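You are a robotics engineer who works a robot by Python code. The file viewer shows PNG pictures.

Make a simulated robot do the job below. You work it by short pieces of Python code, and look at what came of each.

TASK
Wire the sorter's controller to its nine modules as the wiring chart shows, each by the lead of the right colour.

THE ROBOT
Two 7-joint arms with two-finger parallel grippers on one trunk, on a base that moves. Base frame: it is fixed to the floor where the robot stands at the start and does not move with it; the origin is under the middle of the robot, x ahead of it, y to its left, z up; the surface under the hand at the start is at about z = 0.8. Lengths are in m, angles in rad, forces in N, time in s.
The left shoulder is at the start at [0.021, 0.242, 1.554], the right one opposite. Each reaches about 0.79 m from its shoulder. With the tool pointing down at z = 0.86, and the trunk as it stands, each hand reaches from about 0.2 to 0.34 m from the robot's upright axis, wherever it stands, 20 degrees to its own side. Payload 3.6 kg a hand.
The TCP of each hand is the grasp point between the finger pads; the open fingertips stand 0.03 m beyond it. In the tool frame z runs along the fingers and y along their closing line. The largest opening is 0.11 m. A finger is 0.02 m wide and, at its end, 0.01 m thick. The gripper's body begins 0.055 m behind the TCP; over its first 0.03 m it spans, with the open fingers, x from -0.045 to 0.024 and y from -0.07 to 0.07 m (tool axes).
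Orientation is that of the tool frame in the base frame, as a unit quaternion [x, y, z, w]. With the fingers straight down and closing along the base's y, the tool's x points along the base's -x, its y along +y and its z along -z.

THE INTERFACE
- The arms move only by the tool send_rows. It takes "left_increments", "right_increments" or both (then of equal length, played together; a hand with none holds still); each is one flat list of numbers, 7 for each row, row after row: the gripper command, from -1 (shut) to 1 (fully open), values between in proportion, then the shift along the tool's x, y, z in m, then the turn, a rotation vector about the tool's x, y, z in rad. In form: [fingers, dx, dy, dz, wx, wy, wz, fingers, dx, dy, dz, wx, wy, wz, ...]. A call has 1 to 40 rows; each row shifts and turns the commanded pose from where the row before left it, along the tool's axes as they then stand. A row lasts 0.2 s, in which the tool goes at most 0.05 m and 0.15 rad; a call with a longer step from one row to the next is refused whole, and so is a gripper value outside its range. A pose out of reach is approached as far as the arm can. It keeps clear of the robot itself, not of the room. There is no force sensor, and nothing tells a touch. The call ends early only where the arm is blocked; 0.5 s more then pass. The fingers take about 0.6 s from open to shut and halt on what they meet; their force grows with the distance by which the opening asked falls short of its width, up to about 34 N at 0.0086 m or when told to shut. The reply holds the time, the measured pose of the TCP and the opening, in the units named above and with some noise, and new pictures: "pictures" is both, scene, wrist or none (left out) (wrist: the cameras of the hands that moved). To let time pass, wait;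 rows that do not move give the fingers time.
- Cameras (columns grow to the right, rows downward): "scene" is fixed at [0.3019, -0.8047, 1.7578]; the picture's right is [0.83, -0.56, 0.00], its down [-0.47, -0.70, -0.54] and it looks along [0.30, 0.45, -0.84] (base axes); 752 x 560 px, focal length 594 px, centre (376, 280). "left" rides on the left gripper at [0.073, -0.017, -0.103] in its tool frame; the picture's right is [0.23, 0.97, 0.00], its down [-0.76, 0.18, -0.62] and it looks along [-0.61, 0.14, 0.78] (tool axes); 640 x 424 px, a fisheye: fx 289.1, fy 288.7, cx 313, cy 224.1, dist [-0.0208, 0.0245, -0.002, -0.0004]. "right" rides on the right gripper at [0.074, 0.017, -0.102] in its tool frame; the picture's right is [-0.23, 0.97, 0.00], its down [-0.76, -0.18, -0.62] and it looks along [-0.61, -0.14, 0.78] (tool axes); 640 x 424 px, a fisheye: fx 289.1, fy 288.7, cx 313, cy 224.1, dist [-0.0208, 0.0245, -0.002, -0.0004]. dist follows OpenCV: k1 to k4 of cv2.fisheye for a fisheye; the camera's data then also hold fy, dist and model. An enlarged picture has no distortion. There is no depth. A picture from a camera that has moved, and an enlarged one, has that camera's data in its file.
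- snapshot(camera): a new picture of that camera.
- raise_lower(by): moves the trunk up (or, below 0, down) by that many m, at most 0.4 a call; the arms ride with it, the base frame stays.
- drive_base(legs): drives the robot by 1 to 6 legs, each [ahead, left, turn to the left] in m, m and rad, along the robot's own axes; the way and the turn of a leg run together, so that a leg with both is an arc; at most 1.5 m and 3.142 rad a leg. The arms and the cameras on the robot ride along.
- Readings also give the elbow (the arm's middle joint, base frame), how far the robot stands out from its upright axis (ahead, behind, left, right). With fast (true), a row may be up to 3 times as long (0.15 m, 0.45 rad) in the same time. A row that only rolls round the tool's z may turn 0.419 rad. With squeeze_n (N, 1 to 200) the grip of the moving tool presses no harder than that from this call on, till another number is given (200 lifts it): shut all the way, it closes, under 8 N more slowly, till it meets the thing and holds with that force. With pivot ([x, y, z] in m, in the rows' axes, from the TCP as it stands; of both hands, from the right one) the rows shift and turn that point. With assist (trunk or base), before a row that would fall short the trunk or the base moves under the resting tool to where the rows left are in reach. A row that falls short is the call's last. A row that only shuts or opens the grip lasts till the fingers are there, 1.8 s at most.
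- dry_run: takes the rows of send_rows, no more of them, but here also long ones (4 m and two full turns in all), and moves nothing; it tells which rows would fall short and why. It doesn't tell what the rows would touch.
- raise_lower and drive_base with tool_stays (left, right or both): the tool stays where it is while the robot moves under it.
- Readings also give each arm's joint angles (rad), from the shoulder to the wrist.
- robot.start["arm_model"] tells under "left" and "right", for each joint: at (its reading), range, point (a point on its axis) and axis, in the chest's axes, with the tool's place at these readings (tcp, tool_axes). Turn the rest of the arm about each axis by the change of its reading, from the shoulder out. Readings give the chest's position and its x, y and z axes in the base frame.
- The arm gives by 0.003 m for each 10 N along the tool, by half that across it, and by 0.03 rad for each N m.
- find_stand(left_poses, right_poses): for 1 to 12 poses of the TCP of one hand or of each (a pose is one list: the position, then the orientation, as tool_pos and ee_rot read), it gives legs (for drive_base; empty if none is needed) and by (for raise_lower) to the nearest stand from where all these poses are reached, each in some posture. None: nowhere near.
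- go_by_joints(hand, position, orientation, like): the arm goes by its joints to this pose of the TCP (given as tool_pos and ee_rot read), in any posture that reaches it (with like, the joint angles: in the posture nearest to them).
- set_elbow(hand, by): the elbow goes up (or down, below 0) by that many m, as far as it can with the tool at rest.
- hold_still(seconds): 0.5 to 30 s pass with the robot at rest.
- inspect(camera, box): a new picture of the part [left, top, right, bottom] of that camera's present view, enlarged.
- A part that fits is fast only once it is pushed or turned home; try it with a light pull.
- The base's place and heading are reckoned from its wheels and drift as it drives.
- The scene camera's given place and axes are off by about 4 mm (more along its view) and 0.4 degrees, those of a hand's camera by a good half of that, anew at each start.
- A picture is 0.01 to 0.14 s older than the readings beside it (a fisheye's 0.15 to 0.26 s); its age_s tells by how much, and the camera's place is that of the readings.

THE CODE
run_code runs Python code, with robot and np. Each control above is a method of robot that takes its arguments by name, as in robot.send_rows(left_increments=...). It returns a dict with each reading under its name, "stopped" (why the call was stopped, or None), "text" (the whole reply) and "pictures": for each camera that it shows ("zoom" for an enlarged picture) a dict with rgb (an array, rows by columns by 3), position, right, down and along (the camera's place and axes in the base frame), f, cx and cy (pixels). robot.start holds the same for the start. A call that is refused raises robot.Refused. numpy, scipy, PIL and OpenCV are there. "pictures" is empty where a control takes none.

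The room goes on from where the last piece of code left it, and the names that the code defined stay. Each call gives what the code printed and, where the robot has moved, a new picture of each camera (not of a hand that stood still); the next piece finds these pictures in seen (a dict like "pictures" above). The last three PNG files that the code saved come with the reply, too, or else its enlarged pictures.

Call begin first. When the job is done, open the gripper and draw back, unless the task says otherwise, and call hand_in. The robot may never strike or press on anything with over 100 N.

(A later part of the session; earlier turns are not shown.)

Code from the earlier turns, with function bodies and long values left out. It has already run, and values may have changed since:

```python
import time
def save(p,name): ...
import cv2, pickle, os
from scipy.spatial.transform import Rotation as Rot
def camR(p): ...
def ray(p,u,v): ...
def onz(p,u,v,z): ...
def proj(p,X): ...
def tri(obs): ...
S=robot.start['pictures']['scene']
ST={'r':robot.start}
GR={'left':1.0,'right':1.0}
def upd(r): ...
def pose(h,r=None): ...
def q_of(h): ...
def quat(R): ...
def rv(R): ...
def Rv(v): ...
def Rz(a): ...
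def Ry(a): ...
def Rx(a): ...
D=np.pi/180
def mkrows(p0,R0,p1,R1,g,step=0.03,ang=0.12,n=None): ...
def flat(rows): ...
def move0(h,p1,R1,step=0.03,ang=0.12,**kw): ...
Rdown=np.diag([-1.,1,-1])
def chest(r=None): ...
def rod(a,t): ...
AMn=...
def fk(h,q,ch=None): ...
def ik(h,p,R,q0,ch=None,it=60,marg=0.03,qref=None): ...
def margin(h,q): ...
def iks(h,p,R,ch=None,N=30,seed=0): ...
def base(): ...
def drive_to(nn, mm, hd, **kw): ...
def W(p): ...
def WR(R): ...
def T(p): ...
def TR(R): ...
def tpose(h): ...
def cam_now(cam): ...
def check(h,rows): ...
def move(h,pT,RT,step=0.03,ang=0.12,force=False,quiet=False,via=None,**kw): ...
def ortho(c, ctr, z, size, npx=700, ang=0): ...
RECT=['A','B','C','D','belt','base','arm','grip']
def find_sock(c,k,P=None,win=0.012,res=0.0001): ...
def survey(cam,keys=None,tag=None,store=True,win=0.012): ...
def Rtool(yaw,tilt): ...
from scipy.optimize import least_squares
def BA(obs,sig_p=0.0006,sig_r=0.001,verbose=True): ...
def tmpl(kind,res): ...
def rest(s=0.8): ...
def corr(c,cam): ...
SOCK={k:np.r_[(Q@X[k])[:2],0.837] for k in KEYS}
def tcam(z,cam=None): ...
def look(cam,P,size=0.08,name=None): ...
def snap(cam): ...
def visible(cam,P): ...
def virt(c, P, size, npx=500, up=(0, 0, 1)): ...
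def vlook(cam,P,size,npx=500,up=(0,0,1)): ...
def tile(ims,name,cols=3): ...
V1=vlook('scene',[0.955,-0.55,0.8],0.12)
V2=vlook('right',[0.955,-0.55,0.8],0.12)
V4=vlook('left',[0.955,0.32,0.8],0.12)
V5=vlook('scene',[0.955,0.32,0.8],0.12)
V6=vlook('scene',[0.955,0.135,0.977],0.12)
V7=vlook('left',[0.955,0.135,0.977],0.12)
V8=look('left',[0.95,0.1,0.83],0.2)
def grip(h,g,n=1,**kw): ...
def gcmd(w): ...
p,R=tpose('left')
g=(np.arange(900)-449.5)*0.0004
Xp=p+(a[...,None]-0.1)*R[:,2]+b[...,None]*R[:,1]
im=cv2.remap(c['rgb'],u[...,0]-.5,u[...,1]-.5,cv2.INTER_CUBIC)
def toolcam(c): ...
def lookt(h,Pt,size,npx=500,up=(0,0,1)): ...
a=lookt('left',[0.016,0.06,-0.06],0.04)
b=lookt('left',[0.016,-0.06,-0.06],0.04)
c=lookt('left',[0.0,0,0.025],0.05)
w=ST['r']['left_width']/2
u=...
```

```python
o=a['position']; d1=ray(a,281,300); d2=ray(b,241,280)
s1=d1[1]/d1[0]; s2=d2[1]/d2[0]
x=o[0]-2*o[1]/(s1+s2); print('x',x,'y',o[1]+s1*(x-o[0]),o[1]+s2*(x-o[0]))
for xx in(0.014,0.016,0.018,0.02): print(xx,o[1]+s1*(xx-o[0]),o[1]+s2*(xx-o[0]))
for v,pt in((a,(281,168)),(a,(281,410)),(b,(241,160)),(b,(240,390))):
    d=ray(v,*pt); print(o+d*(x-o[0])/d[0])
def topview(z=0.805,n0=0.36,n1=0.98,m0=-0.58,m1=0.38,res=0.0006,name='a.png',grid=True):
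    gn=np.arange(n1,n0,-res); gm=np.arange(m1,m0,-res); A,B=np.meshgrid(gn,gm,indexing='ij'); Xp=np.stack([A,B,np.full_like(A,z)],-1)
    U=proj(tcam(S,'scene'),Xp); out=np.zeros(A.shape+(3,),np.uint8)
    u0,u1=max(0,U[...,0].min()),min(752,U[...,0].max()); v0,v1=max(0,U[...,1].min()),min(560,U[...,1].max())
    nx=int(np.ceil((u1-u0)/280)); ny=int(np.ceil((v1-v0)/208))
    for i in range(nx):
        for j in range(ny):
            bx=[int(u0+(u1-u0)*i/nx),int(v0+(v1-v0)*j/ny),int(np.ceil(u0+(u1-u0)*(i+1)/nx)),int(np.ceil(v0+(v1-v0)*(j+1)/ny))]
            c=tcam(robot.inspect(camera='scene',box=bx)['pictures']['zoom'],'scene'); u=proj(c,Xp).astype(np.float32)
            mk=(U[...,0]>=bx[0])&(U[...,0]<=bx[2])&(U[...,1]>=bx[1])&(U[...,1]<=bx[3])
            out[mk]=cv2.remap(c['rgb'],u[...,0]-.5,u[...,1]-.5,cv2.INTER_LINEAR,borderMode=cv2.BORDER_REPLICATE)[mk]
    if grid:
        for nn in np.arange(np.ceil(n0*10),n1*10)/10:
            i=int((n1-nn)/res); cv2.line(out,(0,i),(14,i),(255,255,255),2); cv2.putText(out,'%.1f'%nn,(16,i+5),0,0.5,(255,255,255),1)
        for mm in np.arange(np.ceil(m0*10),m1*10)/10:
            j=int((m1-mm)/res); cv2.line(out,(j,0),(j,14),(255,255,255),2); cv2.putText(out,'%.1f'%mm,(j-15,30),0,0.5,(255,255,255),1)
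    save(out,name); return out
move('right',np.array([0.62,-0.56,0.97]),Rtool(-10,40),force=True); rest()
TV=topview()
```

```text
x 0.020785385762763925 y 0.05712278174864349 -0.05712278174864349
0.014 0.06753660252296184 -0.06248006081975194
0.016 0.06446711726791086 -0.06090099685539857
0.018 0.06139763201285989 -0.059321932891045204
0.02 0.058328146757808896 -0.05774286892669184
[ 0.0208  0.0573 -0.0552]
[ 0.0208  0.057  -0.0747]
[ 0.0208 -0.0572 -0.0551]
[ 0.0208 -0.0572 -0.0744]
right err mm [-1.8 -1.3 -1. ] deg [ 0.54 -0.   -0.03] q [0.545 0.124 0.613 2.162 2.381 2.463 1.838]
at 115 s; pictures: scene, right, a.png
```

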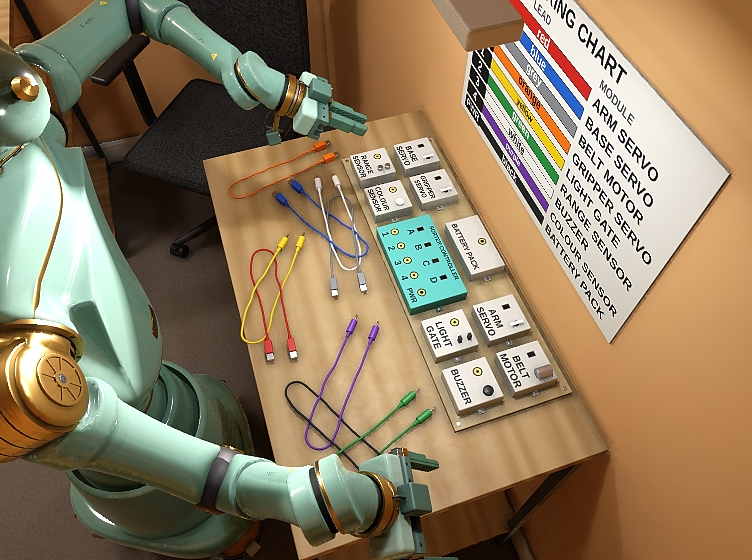

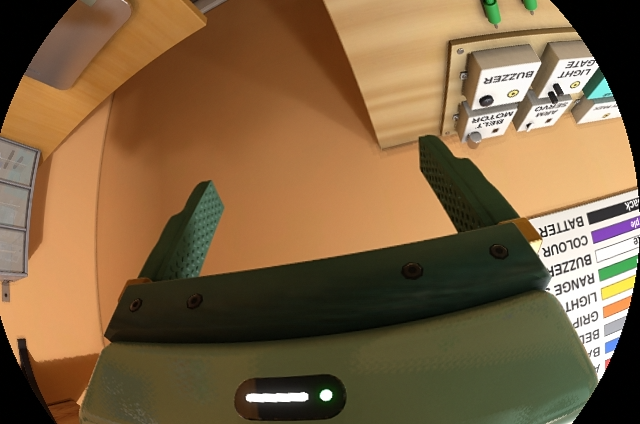

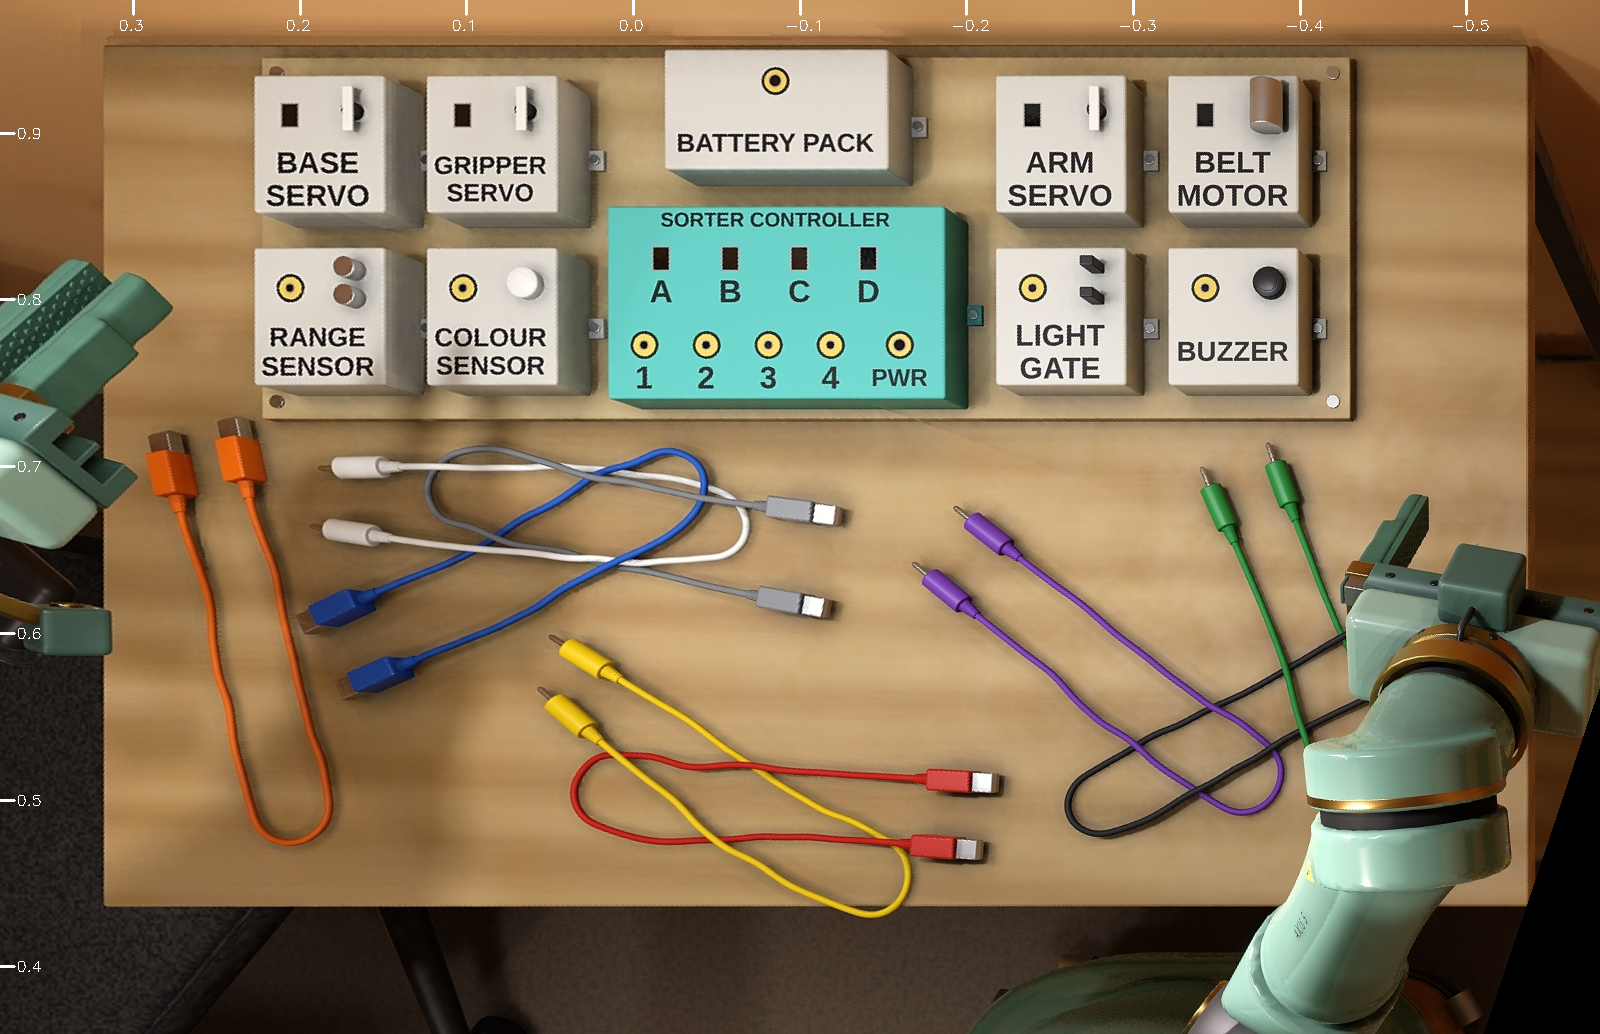

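```python
ZT=0.7995; ZS=0.837; WALL=0.958
AA=35*D
def plug_in_tool(a=None,rad=0.0065):
    # plug frame (x to the tip, y across, z up as it lies) in the tool frame ; origin at the body's front shoulder
    a=a or AA; ex=np.array([np.sin(a),0,np.cos(a)]); ez=np.array([np.cos(a),0,-np.sin(a)]); ey=np.cross(ez,ex)
    along=0.01*np.sin(a)+0.03*np.cos(a)+0.0022; hgt=0.01*np.cos(a)+0.03*np.sin(a)+0.0006
    return along*ex+(rad-hgt)*ez,np.array([ex,ey,ez]).T
def tool_for(Pp,Rp,g):
    R=Rp@g[1].T; return Pp-R@g[0],R
def Rlie(yaw): return Rz(yaw*D)
def Rins(hyaw): return Rz(hyaw*D+np.pi)@Ry(np.pi/2)   # plug tip down, tool pointing along hyaw
g0=plug_in_tool(); print(g0,tool_for(np.zeros(3),Rins(0),g0))
def tchest():
    p,R=chest(); return T(p),TR(R)
def mkchest(nn,mm,hd,z):
    pit=max(0,0.0626+0.74*(1.3047-z)); R=Rz(hd*D); return np.array([nn,mm,z])+R@np.array([0.34*np.sin(pit)-0.002,0,0]),R@Ry(pit)
def handpts(h,w=0.03):
    s=-1 if h=='left' else 1
    P=[[x,y,z,0] for x in(-0.021,0.021) for y in(-0.0575,0.0575) for z in(-0.055,-0.1)]+[[-0.045,y,z,0] for y in(-0.02,0.02) for z in(-0.058,-0.095)]
    P+=[[0.082,0.019*s,-0.114,0.021],[0,0,-0.12,0.037],[0,0,-0.19,0.05]]
    return np.array(P)
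def envd(P):
    n_,m_,z=P[:,0],P[:,1],P[:,2]
    def boxd(lo,hi):
        q=np.maximum(np.maximum(np.array(lo)-P,P-np.array(hi)),0); d=np.linalg.norm(q,axis=1); return np.where(d>0,d,z-hi[2])
    return np.array([boxd([0.437,-0.535,0],[0.96,0.325,ZT]),boxd([0.735,-0.42,0],[0.945,0.21,ZS+0.012]),WALL-n_,boxd([0.6,-0.48,1.5],[1,-0.33,1.6]),boxd([0.55,0.5,0],[1,1.2,1.05]),boxd([-0.3,-1.6,0],[0.96,-0.66,0.85])])
def clear(h,q,ch):
    t,R,P,A=fk(h,q,ch); H=handpts(h); hp=t+H[:,:3]@R.T
    s=np.linspace(0,1,5)[:,None]; up=P[1]+(P[3]-P[1])*s[2:]; fo=P[3]+(P[5]-P[3])*s
    dh=(envd(hp)-H[:,3]).min(); arm=np.vstack([up,fo]); ra=np.r_[0.06,0.06,0.062,0.062,0.05,0.05,0.048,0.05]
    da=(envd(arm)-ra)[[0,1,3,4,5]].min(); dw=(envd(arm)-ra)[2].min()
    a=ch[0]-ch[1][:,2]*0.02; b=ch[0]-ch[1][:,2]*0.45; pts=np.vstack([arm[1:],hp,t[None]]); rr=np.r_[ra[1:],H[:,3],0.03]
    u=np.clip((pts-a)@(b-a)/((b-a)@(b-a)),0,1); ds=(np.linalg.norm(pts-a-u[:,None]*(b-a),axis=1)-rr-0.14).min()
    return dict(hand=dh,arm=da,wall=dw,body=ds,lim=margin(h,q),elbow=q[3])
def score(h,q,ch):
    c=clear(h,q,ch); return min(c['arm']/0.06,c['body']/0.05,c['lim']/0.35,(q[3]-0.25)/0.45,abs(q[5])/0.5,1+c['wall']/0.02 if c['wall']<0.005 else 9)
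def best(h,p,R,ch,N=14,branch=None):
    L=[(score(h,q,ch),q) for q in iks(h,p,R,ch,N)]
    if branch: L=[x for x in L if x[1][5]*branch>0]
    return sorted(L,key=lambda x:-x[0])
print(tchest(),mkchest(0.15,-0.115,0,1.1745))
for h in('left','right'): print(clear(h,q_of(h),tchest()))
t0=time.time()
for st in((0.19,0.0,0,1.1),(0.19,0.0,-10,1.06),(0.16,0.0,-25,1.1),(0.14,0.05,-45,1.1)):
    ch=mkchest(*st)
    for nm,(Pp,Rp) in dict(pick=([0.712,0.238,0.806],Rlie(8)),grip=(SOCK['grip'],Rins(-90)),base=(SOCK['base'],Rins(-90)),D=(SOCK['D'],Rins(-90))).items():
        p,R=tool_for(np.array(Pp),Rp,g0); L=best('left',p,R,ch)
        print(st,nm,[(round(s,2),np.round(q,2).tolist()) for s,q in L[:2]])
print(time.time()-t0)
```

```text
(array([0.0027, 0.    , 0.0378]), array([[ 0.5736,  0.    ,  0.8192],
       [ 0.    , -1.    ,  0.    ],
       [ 0.8192,  0.    , -0.5736]])) (array([-0.0195,  0.    ,  0.0325]), array([[-0.8192,  0.    ,  0.5736],
       [ 0.    ,  1.    , -0.    ],
       [-0.5736,  0.    , -0.8192]]))
(array([ 0.2048, -0.1145,  1.1725]), array([[ 0.9871, -0.0002,  0.1603],
       [ 0.0002,  0.9999,  0.0001],
       [-0.1603,  0.    ,  0.9871]])) (array([ 0.2018, -0.115 ,  1.1745]), array([[ 0.9874,  0.    ,  0.1583],
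       [ 0.    ,  1.    ,  0.    ],
       [-0.1583,  0.    ,  0.9874]]))
{'hand': np.float64(0.18565267590346027), 'arm': np.float64(0.14721092212811093), 'wall': np.float64(0.3462833461861768), 'body': np.float64(0.25576925171846077), 'lim': np.float64(0.3842699999999999), 'elbow': np.float64(2.129)}
{'hand': np.float64(0.15488630565670244), 'arm': np.float64(0.05858933972917364), 'wall': np.float64(0.409966724462601), 'body': np.float64(0.12178570141673994), 'lim': np.float64(0.35126999999999997), 'elbow': np.float64(2.162)}
(0.19, 0.0, 0, 1.1) pick [(np.float64(0.58), [0.66, 0.87, -0.95, 2.31, 2.56, 1.74, 0.75]), (np.float64(0.58), [0.54, 0.8, -0.8, 2.31, 2.54, 1.73, 0.63])]
(0.19, 0.0, 0, 1.1) grip []
(0.19, 0.0, 0, 1.1) base []
(0.19, 0.0, 0, 1.1) D []
(0.19, 0.0, -10, 1.06) pick []
(0.19, 0.0, -10, 1.06) grip [(np.float64(1.38), [1.48, 0.47, -0.85, 0.87, 2.11, -1.85, -0.54]), (np.float64(1.38), [1.61, 0.54, -1.2, 0.87, -1.82, 1.66, 1.5])]
(0.19, 0.0, -10, 1.06) base [(np.float64(1.24), [1.49, 0.63, -0.84, 0.81, -2.17, 1.95, 1.21]), (np.float64(1.24), [1.48, 0.62, -0.82, 0.81, 2.23, -1.96, -0.66])]
(0.19, 0.0, -10, 1.06) D [(np.float64(1.72), [1.71, 0.2, -1.47, 1.06, -1.71, 1.26, 2.16]), (np.float64(1.49), [1.48, 0.12, -1.0, 1.06, 1.83, -1.59, -0.16])]
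(0.16, 0.0, -25, 1.1) pick []
(0.16, 0.0, -25, 1.1) grip [(np.float64(1.58), [1.31, 0.86, -0.86, 0.96, 2.2, -1.7, -0.66]), (np.float64(1.58), [1.25, 0.82, -0.71, 0.96, -2.11, 1.78, 1.42])]
(0.16, 0.0, -25, 1.1) base [(np.float64(1.31), [1.3, 0.99, -0.86, 0.84, 2.35, -1.81, -0.83]), (np.float64(1.3), [1.19, 0.91, -0.54, 0.84, -2.23, 1.96, 1.12])]
(0.16, 0.0, -25, 1.1) D [(np.float64(1.99), [1.43, 0.57, -1.18, 1.25, -1.96, 1.34, 2.17]), (np.float64(1.76), [1.32, 0.52, -0.96, 1.25, 1.83, -1.49, -0.17])]
(0.14, 0.05, -45, 1.1) pick []
(0.14, 0.05, -45, 1.1) grip [(np.float64(1.99), [0.66, 1.27, -0.28, 1.19, -1.83, 1.6, 1.55]), (np.float64(1.95), [0.69, 1.3, -0.36, 1.19, -1.76, 1.56, 1.56])]
(0.14, 0.05, -45, 1.1) base [(np.float64(1.72), [-0.34, 1.67, 0.12, 1.06, -1.0, 1.37, 1.19]), (np.float64(1.71), [-0.34, 1.67, 0.12, 1.06, -1.0, 1.37, 1.19])]
(0.14, 0.05, -45, 1.1) D [(np.float64(1.8), [1.18, 1.0, -0.91, 1.47, 1.89, -1.33, -0.11]), (np.float64(1.5), [1.07, 0.94, -0.71, 1.47, -2.13, 1.44, 2.23])]
6.64220118522644
at 115 s; pictures: none, as the robot has not moved
```

```python
def bR(ax,t):
    ax=np.broadcast_to(np.asarray(ax,float),t.shape+(3,)); return Rot.from_rotvec((ax*t[...,None]).reshape(-1,3)).as_matrix().reshape(t.shape+(3,3))
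E0=np.array([0.0293,0,-0.312]); F0=np.array([-0.029,0,-0.288]); L1_=np.linalg.norm(E0); L2_=np.linalg.norm(F0); OFF=np.arctan2(0.0293,0.312)+np.arctan2(0.029,0.288)
PHI=np.linspace(-np.pi,np.pi,48,endpoint=False)
def aik(h,p,R,CP,CR):
    # CP (N,3), CR (N,3,3) -> q (N,K,7), score (N,K), elbow (N,K,3)
    s=1 if h=='left' else -1; N=len(CP); sh=CP+CR@np.array([0.0194,0.2417*s,0.0002]); wr=p-0.19*R[:,2]
    w=np.einsum('nji,nj->ni',CR,wr-sh); d=np.linalg.norm(w,axis=1); c=(d**2-L1_**2-L2_**2)/(2*L1_*L2_); ok=abs(c)<1
    q4=np.arccos(np.clip(c,-1,1))+OFF; R4=bR([0,-1,0],q4); w0=E0+R4@F0; u0=w0/np.linalg.norm(w0,axis=1)[:,None]; u=w/d[:,None]
    y0=np.tile([0,1.,0],(N,1)); B0=np.stack([u0,y0,np.cross(u0,y0)],-1); y1=np.cross([0,0,1.],u); y1/=np.linalg.norm(y1,axis=1)[:,None]+1e-9; z1=np.cross(u,y1)
    yy=y1[:,None]*np.cos(PHI)[None,:,None]+z1[:,None]*np.sin(PHI)[None,:,None]; uu=np.broadcast_to(u[:,None],yy.shape)
    RU=np.stack([uu,yy,np.cross(uu,yy)],-1)@B0.transpose(0,2,1)[:,None]
    b=np.arcsin(np.clip(-RU[...,1,2],-1,1)); a=np.arctan2(RU[...,0,2],RU[...,2,2]); g=np.arctan2(RU[...,1,0],RU[...,1,1])
    wrap=lambda x:(x+np.pi)%(2*np.pi)-np.pi
    el=sh[:,None]+np.einsum('nij,nkj->nki',CR,RU@E0)
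    Rw=(RU@R4[:,None]).transpose(0,1,3,2)@(CR.transpose(0,2,1)@R@Rdown)[:,None]
    c6=(Rw[...,2,2]-0.25)/0.75; ok2=c6>-1; a6=np.array([0,-0.866,0.5*s]); Q=[]
    for br in(1,-1):
        q6=br*np.arccos(np.clip(c6,-1,1)); R6=bR(a6,q6)
        q5=wrap(np.arctan2(Rw[...,1,2],Rw[...,0,2])-np.arctan2(R6[...,1,2],R6[...,0,2])); q7=wrap(np.arctan2(R6[...,2,1],R6[...,2,0])-np.arctan2(Rw[...,2,1],Rw[...,2,0]))
        Q.append(np.stack([-a,s*b,g,np.broadcast_to(q4[:,None],a.shape),q5,q6,q7],-1))
    Q=np.concatenate(Q,1); el=np.concatenate([el,el],1); ok2=np.concatenate([ok2,ok2],1)&ok[:,None]
    l=AMn[h]['lim']; mg=np.minimum(Q-l[:,0],l[:,1]-Q); mg[...,1]*=1.5; mg=mg.min(-1)
    pts=np.stack([el,(el+wr)/2,(el*2+sh[:,None])/3,np.broadcast_to(wr,el.shape)],2); rr=np.array([0.062,0.05,0.06,0.05])
    E=envd(pts.reshape(-1,3)).reshape(6,*pts.shape[:3])-rr; da=E[[0,1,3,4,5]].min((0,3)); dw=E[2][...,:3].min(-1)
    A_=(CP-CR[:,:,2]*0.02)[:,None,None]; v=(-CR[:,:,2]*0.43)[:,None,None]; t=np.clip(((pts-A_)*v).sum(-1)/0.43**2,0,1); ds=(np.linalg.norm(pts-A_-t[...,None]*v,axis=-1)-rr-0.14).min(-1)
    sc=np.minimum.reduce([da/0.06,dw/0.03,ds/0.06,mg/0.35,(Q[...,3]-0.25)/0.45,abs(Q[...,5])/0.5,(1.45-abs(Q[...,1]))/0.2]); sc[~ok2]=-9
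    return Q,sc,el
def ext(hd):
    return max(0.278*np.cos((hd+a)*D)+0.085*abs(np.sin((hd+a)*D)) for a in(60,-60,180))
def stands(zs=(1.06,1.12,1.2,1.3),hds=range(-45,46,15),ms=np.arange(-0.4,0.16,0.05)):
    L=[]
    for hd in hds:
        nm=0.42-ext(hd)
        for nn in np.r_[nm,np.arange(0.15,-0.11,-0.05)]:
            if nn>nm+1e-6: continue
            for mm in ms:
                for z in zs: L.append((nn,mm,hd,z))
    L=np.array(L); C_=[mkchest(*x) for x in L]; return L,np.array([c[0] for c in C_]),np.array([c[1] for c in C_])
STD=stands()
def stand_scores(h,poses,std=None):
    L,CP,CR=std or STD; K=len(PHI); out=[]
    for p,R in poses:
        Q,sc,el=aik(h,p,R,CP,CR); out.append(np.stack([sc[:,:K].max(1),sc[:,K:].max(1)],1))
    return np.array(out)   # pose, stand, wrist branch (+,-)
def find(h,poses,std=None,top=4,branch=None):
    L=(std or STD)[0]; s=stand_scores(h,poses,std).min(0)
    for b in(0,1):
        if branch and (1,-1)[b]!=branch: continue
        print(h,'+-'[b],[(np.round(L[i],2).tolist(),round(float(s[i,b]),2)) for i in np.argsort(-s[:,b])[:top]])
for h in('left','right'):
    cp,cR=tchest(); p,R=tpose(h); Q,sc,el=aik(h,p,R,cp[None],cR[None]); i=np.abs(Q[0]-q_of(h)).sum(1).argmin(); print(Q[0,i],q_of(h),sc[0,i])
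t0=time.time()
PICK=dict(orange=([0.712,0.238,0.806],8),blue=([0.57,0.17,0.806],108),red=([0.51,-0.2,0.806],-93),grey=([0.617,-0.1,0.806],-98),white=([0.66,0.18,0.806],85),yellow=([0.59,0.04,0.806],56),purple=([0.67,-0.2,0.806],50),green=([0.69,-0.345,0.806],16),black=([0.6,-0.48,0.806],-66))
for k,(P,y) in PICK.items():
    print(k)
    for h in('left','right'): find(h,[tool_for(np.array(P),Rlie(y),g0)],top=2)
print(time.time()-t0)
```

```text
[ 1.5727  1.0568 -1.571   2.123   0.7632 -1.0254  1.4774] [ 1.562  1.056 -1.56   2.129  0.759 -1.038  1.485] 1.1151490711272365
[ 0.0989  1.0045 -0.2375  2.1593  2.8568  1.672   3.1059] [0.543 0.122 0.611 2.162 2.379 2.461 1.838] -0.2970275146127628
orange
left + [([0.1, -0.3, -45.0, 1.2], 1.42), ([0.1, -0.3, -45.0, 1.3], 1.42)]
left - [([0.16, 0.15, -15.0, 1.3], 1.42), ([0.05, 0.05, 0.0, 1.06], 1.42)]
right + [([-0.1, 0.05, 45.0, 1.2], 1.42), ([-0.0, 0.15, 45.0, 1.3], 1.42)]
right - [([-0.1, 0.05, 45.0, 1.2], 1.42), ([-0.1, 0.15, 45.0, 1.2], 1.42)]
blue
left + [([0.05, -0.1, -45.0, 1.3], 1.42), ([0.1, -0.4, -15.0, 1.2], 1.42)]
left - [([-0.1, -0.15, -45.0, 1.12], 1.42), ([0.1, -0.35, -30.0, 1.3], 1.42)]
right + [([0.1, -0.05, 15.0, 1.06], 1.42), ([0.15, -0.0, 15.0, 1.12], 1.42)]
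right - [([0.1, 0.15, 30.0, 1.2], 1.42), ([0.14, -0.1, 30.0, 1.2], 1.42)]
red
left + [([-0.0, -0.1, -15.0, 1.12], 1.42), ([-0.05, -0.25, -15.0, 1.12], 1.42)]
left - [([-0.05, 0.1, -30.0, 1.2], 1.42), ([0.15, -0.05, 0.0, 1.3], 1.42)]
right + [([-0.1, 0.15, 45.0, 1.3], 1.42), ([-0.1, 0.15, 45.0, 1.2], 1.42)]
right - [([-0.1, 0.15, 45.0, 1.3], 1.42), ([-0.1, 0.15, 45.0, 1.2], 1.42)]
grey
left + [([0.05, -0.25, 0.0, 1.12], 1.26), ([0.1, -0.0, 0.0, 1.2], 1.26)]
left - [([-0.0, -0.25, -30.0, 1.12], 1.26), ([0.05, -0.0, -30.0, 1.2], 1.26)]
right + [([-0.1, 0.05, 45.0, 1.12], 1.26), ([-0.1, 0.15, 45.0, 1.12], 1.26)]
right - [([-0.1, 0.05, 45.0, 1.12], 1.26), ([-0.1, 0.15, 45.0, 1.12], 1.26)]
white
left + [([0.05, -0.1, -15.0, 1.2], 1.25), ([0.05, -0.35, -15.0, 1.12], 1.25)]
left - [([0.15, -0.4, -15.0, 1.2], 1.25), ([0.15, -0.4, -15.0, 1.12], 1.25)]
right + [([0.14, 0.15, 30.0, 1.12], 1.25), ([0.14, -0.05, 30.0, 1.06], 1.25)]
right - [([-0.0, 0.15, 30.0, 1.12], 1.25), ([-0.0, -0.0, 15.0, 1.06], 1.25)]
yellow
left + [([-0.05, -0.35, -30.0, 1.2], 1.42), ([0.1, -0.15, 0.0, 1.3], 1.42)]
left - [([0.15, -0.15, 0.0, 1.3], 1.42), ([0.1, -0.35, 30.0, 1.06], 1.42)]
right + [([-0.05, 0.1, 15.0, 1.06], 1.42), ([-0.1, 0.05, 15.0, 1.06], 1.42)]
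right - [([-0.05, -0.1, 30.0, 1.06], 1.42), ([0.14, -0.2, 30.0, 1.3], 1.42)]
purple
left + [([0.15, -0.3, -15.0, 1.3], 1.42), ([0.05, -0.25, -45.0, 1.3], 1.42)]
left - [([0.1, -0.25, -15.0, 1.2], 1.42), ([0.15, -0.4, -15.0, 1.3], 1.42)]
right + [([-0.05, -0.0, 15.0, 1.12], 1.42), ([-0.0, 0.1, -15.0, 1.06], 1.42)]
right - [([0.1, 0.1, 15.0, 1.12], 1.42), ([-0.05, -0.2, 15.0, 1.2], 1.42)]
green
left + [([0.13, -0.1, -45.0, 1.2], 1.42), ([0.13, -0.15, -45.0, 1.3], 1.42)]
left - [([-0.05, -0.4, 0.0, 1.12], 1.42), ([0.14, -0.4, -30.0, 1.3], 1.42)]
right + [([-0.0, 0.05, 30.0, 1.2], 1.42), ([-0.0, 0.1, 15.0, 1.12], 1.42)]
right - [([0.16, -0.1, -15.0, 1.12], 1.42), ([0.15, -0.35, 15.0, 1.2], 1.42)]
black
left + [([-0.05, -0.15, -15.0, 1.06], 1.42), ([-0.05, -0.2, -15.0, 1.12], 1.42)]
left - [([0.13, -0.4, -45.0, 1.3], 1.42), ([0.13, 0.1, -45.0, 1.06], 1.42)]
right + [([0.15, -0.0, 0.0, 1.2], 1.42), ([0.05, -0.35, 30.0, 1.3], 1.42)]
right - [([-0.0, -0.1, 15.0, 1.2], 1.42), ([-0.05, 0.1, 15.0, 1.12], 1.42)]
15.903526067733765
at 115 s; pictures: none, as the robot has not moved
```

```python
_aik=aik
def aik(h,p,R,CP,CR):
    Q,sc,el=_aik(h,p,R,CP,CR)
    if h=='right': Q[...,[2,4,6]]*=-1
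    return Q,sc,el
cp,cR=tchest(); h='right'; p,R=tpose(h); Q,sc,el=aik(h,p,R,cp[None],cR[None]); i=np.abs(Q[0]-q_of(h)).sum(1).argmin(); print(Q[0,i],q_of(h),sc[0,i])
def PK(k,g=g0): return tool_for(np.array(PICK[k][0]),Rlie(PICK[k][1]),g)
def IN(k,hy,g=g0,up=0): return tool_for(SOCK[k]+[0,0,up],Rins(hy),g)
for k,socks in dict(orange=('grip','D'),red=('arm','A'),grey=('belt','C'),blue=('base','B')).items():
    for s_ in socks:
        print(k,s_)
        for h,hy in(('left',-90),('right',90)): find(h,[PK(k),IN(s_,hy)],top=2)
```

```text
[0.5715 0.0924 0.6356 2.1593 2.3321 2.4786 1.7785] [0.543 0.122 0.611 2.162 2.379 2.461 1.838] 0.9288076697096769
orange grip
left + [([0.13, -0.15, -45.0, 1.06], 0.92), ([0.13, 0.15, -45.0, 1.2], 0.89)]
left - [([0.13, -0.0, -45.0, 1.2], 0.95), ([0.13, -0.15, -45.0, 1.06], 0.92)]
right + [([0.13, 0.05, 45.0, 1.12], 1.39), ([0.13, -0.0, 45.0, 1.12], 1.31)]
right - [([0.1, -0.0, 45.0, 1.06], 1.42), ([0.1, -0.05, 45.0, 1.06], 1.42)]
orange D
left + [([0.13, -0.4, -45.0, 1.12], 1.42), ([0.14, -0.35, -30.0, 1.12], 1.42)]
left - [([0.13, -0.4, -45.0, 1.12], 1.42), ([0.14, -0.35, -30.0, 1.2], 1.42)]
right + [([0.1, -0.0, 45.0, 1.2], 1.42), ([0.13, -0.1, 45.0, 1.2], 1.42)]
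right - [([0.05, -0.15, 45.0, 1.06], 1.42), ([0.05, -0.1, 45.0, 1.12], 1.42)]
red arm
left + [([0.13, -0.4, -45.0, 1.12], 1.38), ([0.13, -0.4, -45.0, 1.06], 1.13)]
left - [([0.13, -0.4, -45.0, 1.12], 1.38), ([0.13, -0.4, -45.0, 1.06], 1.13)]
right + [([0.13, -0.35, 45.0, 1.12], 1.13), ([0.14, -0.25, 30.0, 1.12], 1.08)]
right - [([0.13, -0.2, 45.0, 1.2], 0.98), ([0.13, -0.15, 45.0, 1.2], 0.88)]
red A
left + [([0.13, -0.05, -45.0, 1.3], 1.42), ([0.13, -0.0, -45.0, 1.3], 1.42)]
left - [([0.13, -0.0, -45.0, 1.3], 1.42), ([0.13, -0.05, -45.0, 1.3], 1.42)]
right + [([0.15, -0.0, 0.0, 1.06], 1.18), ([0.15, -0.15, 15.0, 1.12], 1.15)]
right - [([0.13, -0.1, 45.0, 1.2], 1.42), ([0.13, -0.1, 45.0, 1.3], 1.42)]
grey belt
left + [([0.13, -0.4, -45.0, 1.06], 1.26), ([0.1, -0.4, -45.0, 1.06], 1.26)]
left - [([0.13, -0.4, -45.0, 1.06], 1.26), ([0.1, -0.4, -45.0, 1.06], 1.26)]
right + [([0.13, -0.15, 45.0, 1.06], 1.03), ([0.13, -0.2, 45.0, 1.12], 0.99)]
right - [([0.13, -0.2, 45.0, 1.2], 0.39), ([0.13, -0.15, 45.0, 1.12], 0.19)]
grey C
left + [([0.13, -0.4, -45.0, 1.06], 1.26), ([0.13, -0.0, -45.0, 1.2], 1.26)]
left - [([0.13, -0.4, -45.0, 1.06], 1.26), ([0.13, -0.0, -45.0, 1.2], 1.26)]
right + [([0.13, -0.05, 45.0, 1.2], 1.26), ([0.13, -0.05, 45.0, 1.3], 1.26)]
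right - [([0.1, -0.0, 45.0, 1.2], 1.26), ([0.1, 0.05, 45.0, 1.2], 1.26)]
blue base
left + [([0.16, 0.1, -15.0, 1.06], 1.16), ([0.14, 0.1, -30.0, 1.12], 1.09)]
left - [([0.13, 0.1, -45.0, 1.2], 1.02), ([0.13, 0.05, -45.0, 1.12], 0.83)]
right + [([0.1, 0.15, 45.0, 1.12], 1.21), ([0.1, 0.1, 45.0, 1.12], 1.17)]
right - [([0.1, 0.15, 45.0, 1.12], 1.21), ([0.1, 0.1, 45.0, 1.12], 1.17)]
blue B
left + [([0.14, -0.35, -30.0, 1.12], 1.42), ([0.05, -0.15, -45.0, 1.12], 1.42)]
left - [([0.13, -0.0, -45.0, 1.3], 1.42), ([0.13, -0.0, -45.0, 1.2], 1.42)]
right + [([0.21, 0.15, 0.0, 1.12], 1.42), ([0.21, 0.1, 0.0, 1.12], 1.42)]
right - [([0.21, 0.15, 0.0, 1.12], 1.42), ([0.21, 0.1, 0.0, 1.12], 1.42)]
at 115 s; pictures: none, as the robot has not moved
```

```python
def here(h,p,R,top=3,ch=None):
    cp,cR=ch or tchest(); Q,sc,el=aik(h,p,R,cp[None],cR[None]); K=len(PHI); out=[]
    for sl in(slice(0,K),slice(K,2*K)):
        i=sc[0,sl].argmax()+sl.start; out.append((round(float(sc[0,i]),2),np.round(Q[0,i],2),np.round(el[0,i],2)))
    return out
p,R=PK('orange'); print(p,R)
print(here('left',p,R)); print(here('left',p+[0,0,0.08],R))
p0,R0=tpose('left'); print(rv(R0.T@R)/D,q_of('left'))
def plan_rows(h,path,step=0.03,ang=0.12):
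    p0,R0=pose(h); rows=[]
    for pp,RR in path:
        p1,R1=W(pp),WR(RR); rows+=mkrows(p0,R0,p1,R1,GR[h],step,ang); p0,R0=p1,R1
    return rows
def dry(h,path): return robot.dry_run(**{h+'_increments':flat(plan_rows(h,path,0.05,0.15)[:40])})['text']
for sgn in(1,-1):
    path=[(np.array([0.70,0.2,1.0]),Rtool(0,55)@Rz(sgn*np.pi/2)),(p+[0,0,0.08],R),(p,R)]
    print(sgn,dry('left',path))
```

```text
[0.6798 0.2335 0.8255] [[ 0.568   0.1392  0.8112]
 [ 0.0798 -0.9903  0.114 ]
 [ 0.8192  0.     -0.5736]]
[(0.34, array([ 1.69,  1.  , -2.36,  1.92,  2.74,  1.1 ,  1.83]), array([0.41, 0.38, 1.14])), (1.42, array([ 0.17,  0.66, -0.25,  1.92,  0.35, -1.07, -2.14]), array([0.25, 0.31, 0.92]))]
[(0.34, array([ 0.38, -0.24,  0.47,  2.1 ,  2.74,  1.54, -0.89]), array([0.32, 0.07, 0.88])), (1.18, array([ 0.23,  0.28,  0.11,  2.1 ,  0.58, -1.46, -2.55]), array([0.27, 0.22, 0.87]))]
[  7.1334  28.9455 165.0825] [ 1.562  1.056 -1.56   2.129  0.759 -1.038  1.485]
1 every row is in reach
-1 left hand would fall short: row 23, 24 (row 23: the arm would meet the robot's body; short by 0.006 m and 0.087 rad; another posture of the arm reaches the last pose; with assist the robot looks for a place from which the rows are in reach)
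at 115 s; pictures: scene
```

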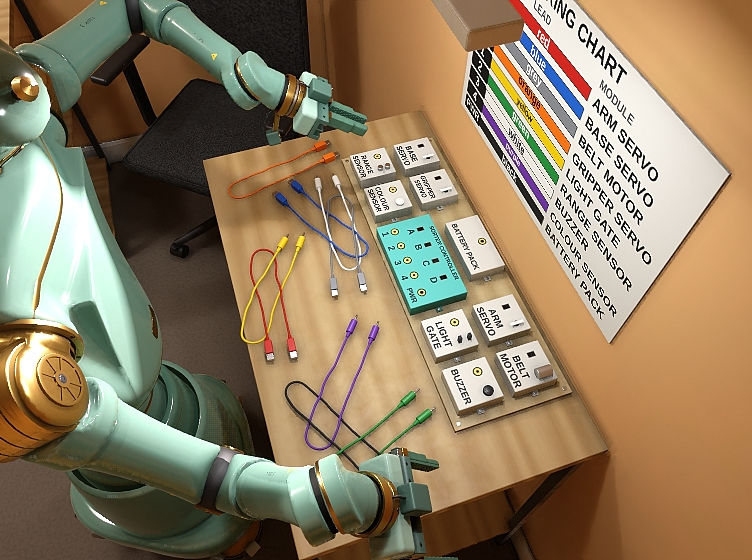

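```python
def fmt(c): return {k:round(float(v),3) for k,v in c.items()}
def interp(p0,R0,path,step,ang):
    out=[]
    for p1,R1 in path:
        p1=np.array(p1,float); w=rv(R0.T@R1); n=max(1,int(np.ceil(max(np.linalg.norm(p1-p0)/step,np.linalg.norm(w)/ang))))
        out+=[(p0+(p1-p0)*(i+1)/n,R0@Rv(w*(i+1)/n)) for i in range(n)]; p0,R0=p1,R1
    return out
def torows(h,p0,R0,seq,g=None):
    rows=[]
    for p,R in seq: rows.append([GR[h] if g is None else g,*(R0.T@(p-p0)),*rv(R0.T@R)]); p0,R0=p,R
    return rows
def predict(h,seq,q=None,ch=None):
    q=q_of(h) if q is None else q; ch=ch or tchest(); m=None; okk=True
    for p,R in seq:
        q,ok=ik(h,p,R,q,ch); okk&=ok; c=clear(h,q,ch); m=c if m is None else {k:min(m[k],c[k]) for k in c}
    return okk,q,fmt(m)
def go(h,path,step=0.03,ang=0.12,chunk=10,minarm=0.025,minhand=0.002,quiet=False,fine=False,nodry=False):
    if isinstance(path,tuple): path=[path]
    p0,R0=tpose(h); seq=interp(p0,R0,path,step,ang); H=handpts(h)
    dh=min((envd(p+H[:,:3]@R.T)-H[:,3]).min() for p,R in seq)
    if dh<minhand: raise RuntimeError('hand clearance %.4f'%dh)
    if not nodry:
        cs=interp(p0,R0,path,0.05,0.15)[:40]; ok,t=check(h,torows(h,p0,R0,cs))
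        if not ok: raise RuntimeError('dry run: '+t)
    rows=torows(h,p0,R0,seq)
    for i in range(0,len(rows),chunk):
        if len(rows)>3:
            ok,q,m=predict(h,seq[i:i+chunk])
            if m['arm']<minarm or m['wall']<0.004: raise RuntimeError('predicted clearance %s at row %d of %d'%(m,i,len(rows)))
        r=upd(robot.send_rows(**{h+'_increments':flat(rows[i:i+chunk])}))
        if r['stopped']: raise RuntimeError(r['stopped'])
        p,R=tpose(h); e=np.linalg.norm(p-seq[min(i+chunk,len(seq))-1][0])
        if e>0.008: raise RuntimeError('fell short %.3f\n'%e+r['text'])
    pT,RT=seq[-1]
    if fine:
        for it in range(2):
            rest(0.5); p,R=tpose(h)
            if np.linalg.norm(p-pT)<0.0006 and np.linalg.norm(rv(R.T@RT))<0.004: break
            upd(robot.send_rows(**{h+'_increments':flat(torows(h,p,R,[(pT,RT)]))}))
        rest(0.6)
    p,R=tpose(h)
    if not quiet: print(h,'err mm',np.round((p-pT)*1000,1),'deg',np.round(rv(R@RT.T)/D,2),'q',np.round(q_of(h),2),fmt(clear(h,q_of(h),tchest())))
path=[(np.array([0.70,0.2,1.0]),Rtool(0,55)@Rz(np.pi/2)),(p+[0,0,0.07],R)]
p,R=PK('orange'); path=[(np.array([0.70,0.2,1.0]),Rtool(0,55)@Rz(np.pi/2)),(p+[0,0,0.07],R)]
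print(predict('left',interp(*tpose('left'),path,0.03,0.12)))
grip('left',gcmd(0.05),2)
go('left',path,fine=True)
O1=vlook('left',[0.70,0.26,0.806],0.1,700,up=(1,0,0)); save(O1,'a.png')
```

```text
(True, array([ 1.7876,  1.1498, -2.2359,  2.0825,  0.3968, -1.1133, -0.996 ]), {'hand': 0.093, 'arm': 0.15, 'wall': 0.345, 'body': 0.26, 'lim': 0.33, 'elbow': 2.082})
left err mm [ 1.2 -0.7 -2.8] deg [-0.06 -0.15  0.07] q [ 1.76  1.16 -2.2   2.08  0.39 -1.11 -1.  ] {'hand': 0.09, 'arm': 0.152, 'wall': 0.383, 'body': 0.268, 'lim': 0.363, 'elbow': 2.079}
at 125 s; pictures: scene, left, a.png
```

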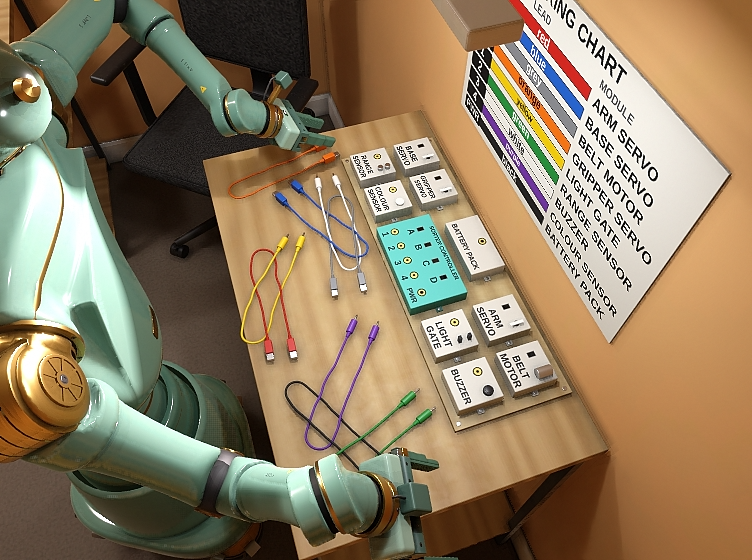

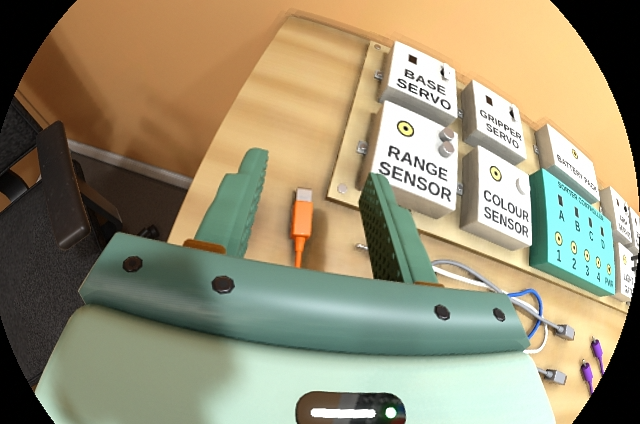

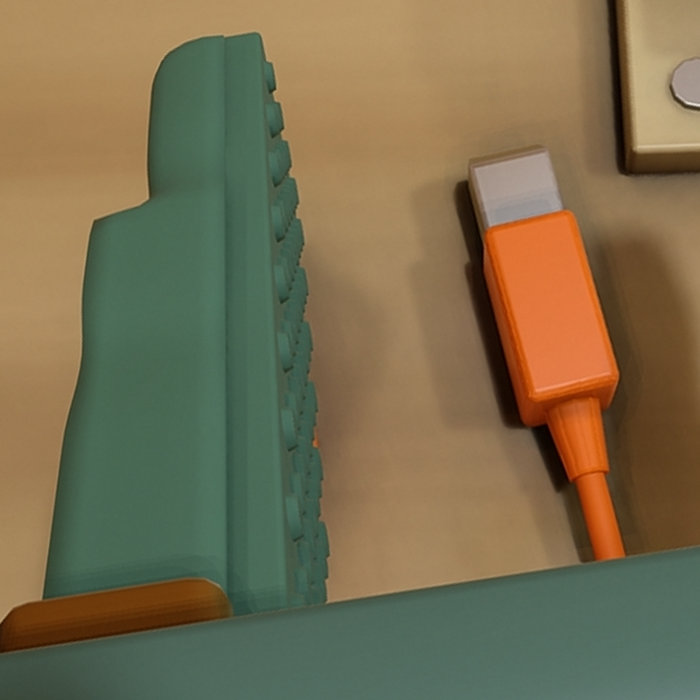

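```python
def step(h,d,w=(0,0,0),wait=0.6,n=1):
    p,R=tpose(h); row=[GR[h],*(R.T@np.array(d,float)/n),*(R.T@np.array(w,float)/n)]
    upd(robot.send_rows(**{h+'_increments':flat([row]*n)})); a=tpose(h)[0]
    if wait: rest(wait)
    return a
pref=p+[0,0,0.07]
for d in([0,0,0],[0,0,0],[0,0,1],[0,0,1],[0,0,1],[0,0,-1],[0,0,-1],[0,0,2],[1,0,0],[1,0,0],[-1,0,0],[-1,0,0],[0,1,0],[0,1,0],[0,-1,0],[0,-1,0],[0,0,0]):
    a=step('left',np.array(d)/1000); print(d,np.round((a-pref)*1000,1),np.round((tpose('left')[0]-pref)*1000,1),np.round((tchest()[0])*1000,1),q_of('left'))
```

```text
[0, 0, 0] [ 1.3 -0.7 -2.7] [ 1.3 -0.7 -2.8] [ 204.5 -116.  1170.9] [ 1.759  1.157 -2.203  2.079  0.391 -1.114 -1.005]
[0, 0, 0] [ 1.3 -0.7 -2.8] [ 1.3 -0.7 -2.8] [ 204.5 -116.  1170.9] [ 1.759  1.157 -2.203  2.079  0.391 -1.114 -1.005]
[0, 0, 1] [ 1.2  0.1 -0.1] [ 1.2  0.  -0.1] [ 204.5 -116.  1170.9] [ 1.761  1.154 -2.201  2.079  0.394 -1.115 -1.007]
[0, 0, 1] [1.6 0.1 0.4] [1.7 0.1 0.4] [ 204.5 -116.  1170.9] [ 1.763  1.154 -2.201  2.079  0.398 -1.115 -1.009]
[0, 0, 1] [ 1.7 -1.3  1.2] [ 1.9 -1.3  1.1] [ 204.5 -116.  1170.9] [ 1.766  1.159 -2.201  2.084  0.401 -1.115 -1.014]
[0, 0, -1] [ 3.  -0.6  0.2] [ 3.  -0.6  0.2] [ 204.5 -116.  1170.9] [ 1.765  1.157 -2.201  2.08   0.4   -1.114 -1.012]
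[0, 0, -1] [ 2.3 -0.2 -1.6] [ 2.3 -0.2 -1.5] [ 204.5 -116.  1170.9] [ 1.759  1.157 -2.201  2.079  0.394 -1.114 -1.009]
[0, 0, 2] [ 1.8 -1.7  1.7] [ 1.9 -1.8  1.6] [ 204.5 -116.  1170.9] [ 1.765  1.157 -2.199  2.084  0.403 -1.117 -1.014]
[1, 0, 0] [ 2.2 -1.1  1.2] [ 2.2 -1.1  1.2] [ 204.5 -116.  1170.9] [ 1.763  1.155 -2.199  2.08   0.401 -1.115 -1.012]
[1, 0, 0] [ 3.4 -1.3  0.9] [ 3.4 -1.3  0.8] [ 204.5 -116.  1170.9] [ 1.763  1.154 -2.197  2.075  0.401 -1.112 -1.016]
[-1, 0, 0] [ 2.9 -2.   0.4] [ 2.8 -1.9  0.5] [ 204.5 -116.  1170.9] [ 1.765  1.154 -2.197  2.079  0.403 -1.115 -1.014]
[-1, 0, 0] [ 2.8 -1.6  0.4] [ 2.8 -1.6  0.4] [ 204.5 -116.  1170.9] [ 1.761  1.154 -2.197  2.082  0.401 -1.119 -1.011]
[0, 1, 0] [ 2.6 -0.4  1.4] [ 2.5 -0.5  1.3] [ 204.5 -116.  1170.9] [ 1.763  1.157 -2.197  2.079  0.4   -1.114 -1.014]
[0, 1, 0] [ 2.2 -0.6 -0.5] [ 2.3 -0.7 -0.5] [ 204.5 -116.  1170.9] [ 1.761  1.161 -2.197  2.08   0.396 -1.11  -1.016]
[0, -1, 0] [ 2.3 -0.8 -0.5] [ 2.3 -0.8 -0.5] [ 204.5 -116.  1170.9] [ 1.761  1.161 -2.197  2.08   0.396 -1.11  -1.016]
[0, -1, 0] [ 3.3 -1.5  0.1] [ 3.4 -1.6  0.1] [ 204.5 -116.  1170.9] [ 1.761  1.159 -2.196  2.082  0.401 -1.115 -1.016]
[0, 0, 0] [ 3.3 -1.5  0.1] [ 3.3 -1.5  0.1] [ 204.5 -116.  1170.9] [ 1.761  1.159 -2.196  2.082  0.401 -1.115 -1.016]
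at 143 s; pictures: scene
```

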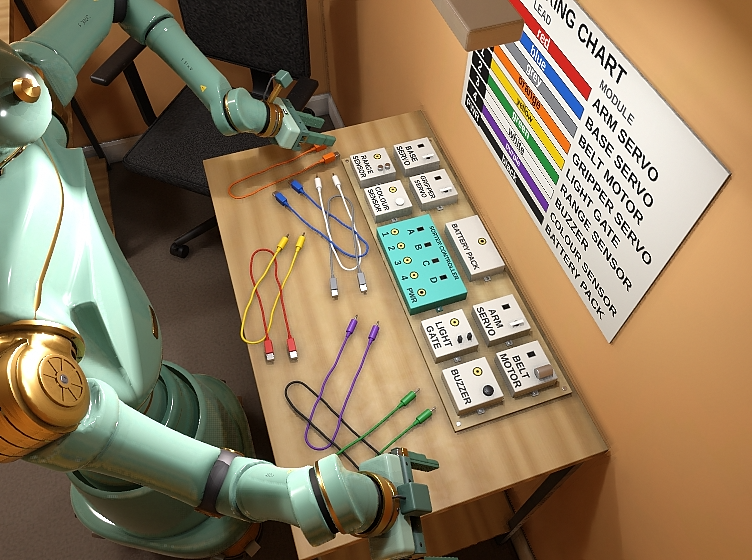

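```python
def sock_obs(cam,keys,win=0.006,size=0.05,verbose=False):
    obs=[]
    for k in keys:
        if not visible(cam,SOCK[k]): continue
        c=look(cam,SOCK[k],size+2*max(0,win-0.006)); X_,sc,im=find_sock(c,k,win=win)
        if verbose: print(k,round(sc,2),None if X_ is None else np.round((X_-SOCK[k])[:2]*1000,1),end='; ')
        if sc>(0.95 if k in RECT else 0.85): obs.append((k,c['position'],(X_-c['position'])/np.linalg.norm(X_-c['position'])))
    if verbose: print()
    return obs
def pnp(obs,ctr,sp=0.0007,sr=0.0012):
    # rigid correction (about ctr) that takes the believed camera to the true one
    Pk=np.array([SOCK[k] for k,o,d in obs]); O=np.array([o for k,o,d in obs]); Dd=np.array([d for k,o,d in obs])
    def res(x):
        Q=Rv(x[3:]); return np.r_[np.cross(Pk-(ctr+(O-ctr)@Q.T+x[:3]),Dd@Q.T).ravel()/0.00006,x[:3]/sp,x[3:]/sr]
    s=least_squares(res,np.zeros(6),x_scale=1e-3,loss='soft_l1',f_scale=2); return s.x,np.abs(s.fun[:-6]).max()*0.06
cum=np.zeros(3)
for d in([0,0,0],[0,0,1],[0,0,-1],[0.5,0,0],[0.5,0,0],[-0.5,0,0],[-0.5,0,0],[0,0.5,0],[0,0.5,0],[0,-0.5,0],[0,-0.5,0],[0,0,0.2],[0,0,-0.2]):
    step('left',np.array(d)/1000,wait=0.8); cum+=d; pt=tpose('left')[0]
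    x,e=pnp(sock_obs('left',['rng','col','base','2','B']),pt); print(d,'read',np.round((pt-pref)*1000-cum,1),'true',np.round((pt+x[:3]-pref)*1000-cum,2),np.round(x[3:]*1000,1),round(e,2))
save(np.zeros((4,4,3),np.uint8),'a.png')
```

```text
[0, 0, 0] read [ 3.3 -1.5  0.1] true [ 2.44 -1.31  0.44] [-0.7  1.6  1.4] 0.03
[0, 0, 1] read [ 1.4 -1.1  0.7] true [ 2.8  -0.82  1.91] [-0.2  0.2  0.2] 0.04
[0, 0, -1] read [ 3.6 -0.5  0.6] true [ 4.25 -0.27  1.37] [ 0.3  0.3 -0.8] 0.05
[0.5, 0, 0] read [ 3.1 -0.5  0.6] true [ 3.74 -0.24  1.38] [ 0.3  0.3 -0.8] 0.05
[0.5, 0, 0] read [ 2.6 -0.5  0.6] true [ 3.25 -0.24  1.39] [ 0.3  0.3 -0.8] 0.05
[-0.5, 0, 0] read [ 3.1 -0.5  0.6] true [ 3.75 -0.24  1.38] [ 0.3  0.3 -0.8] 0.05
[-0.5, 0, 0] read [ 3.1 -0.1  1.1] true [3.72 0.14 1.96] [ 0.3  0.3 -0.8] 0.05
[0, 0.5, 0] read [ 3.1 -0.6  1.1] true [ 3.73 -0.4   1.95] [ 0.3  0.3 -0.9] 0.05
[0, 0.5, 0] read [ 3.1 -1.1  1.1] true [ 3.73 -0.88  1.95] [ 0.3  0.3 -0.8] 0.05
[0, -0.5, 0] read [ 3.1 -0.6  1.1] true [ 3.72 -0.38  1.94] [ 0.3  0.3 -0.8] 0.05
[0, -0.5, 0] read [ 2.5 -1.6  2. ] true [ 3.04 -1.48  2.82] [ 0.5  0.1 -0.4] 0.05
[0, 0, 0.2] read [ 2.5 -1.6  1.8] true [ 3.02 -1.44  2.62] [ 0.5  0.1 -0.4] 0.05
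[0, 0, -0.2] read [ 2.5 -1.6  2. ] true [ 3.03 -1.47  2.83] [ 0.5  0.1 -0.4] 0.05
at 158 s; pictures: scene
```

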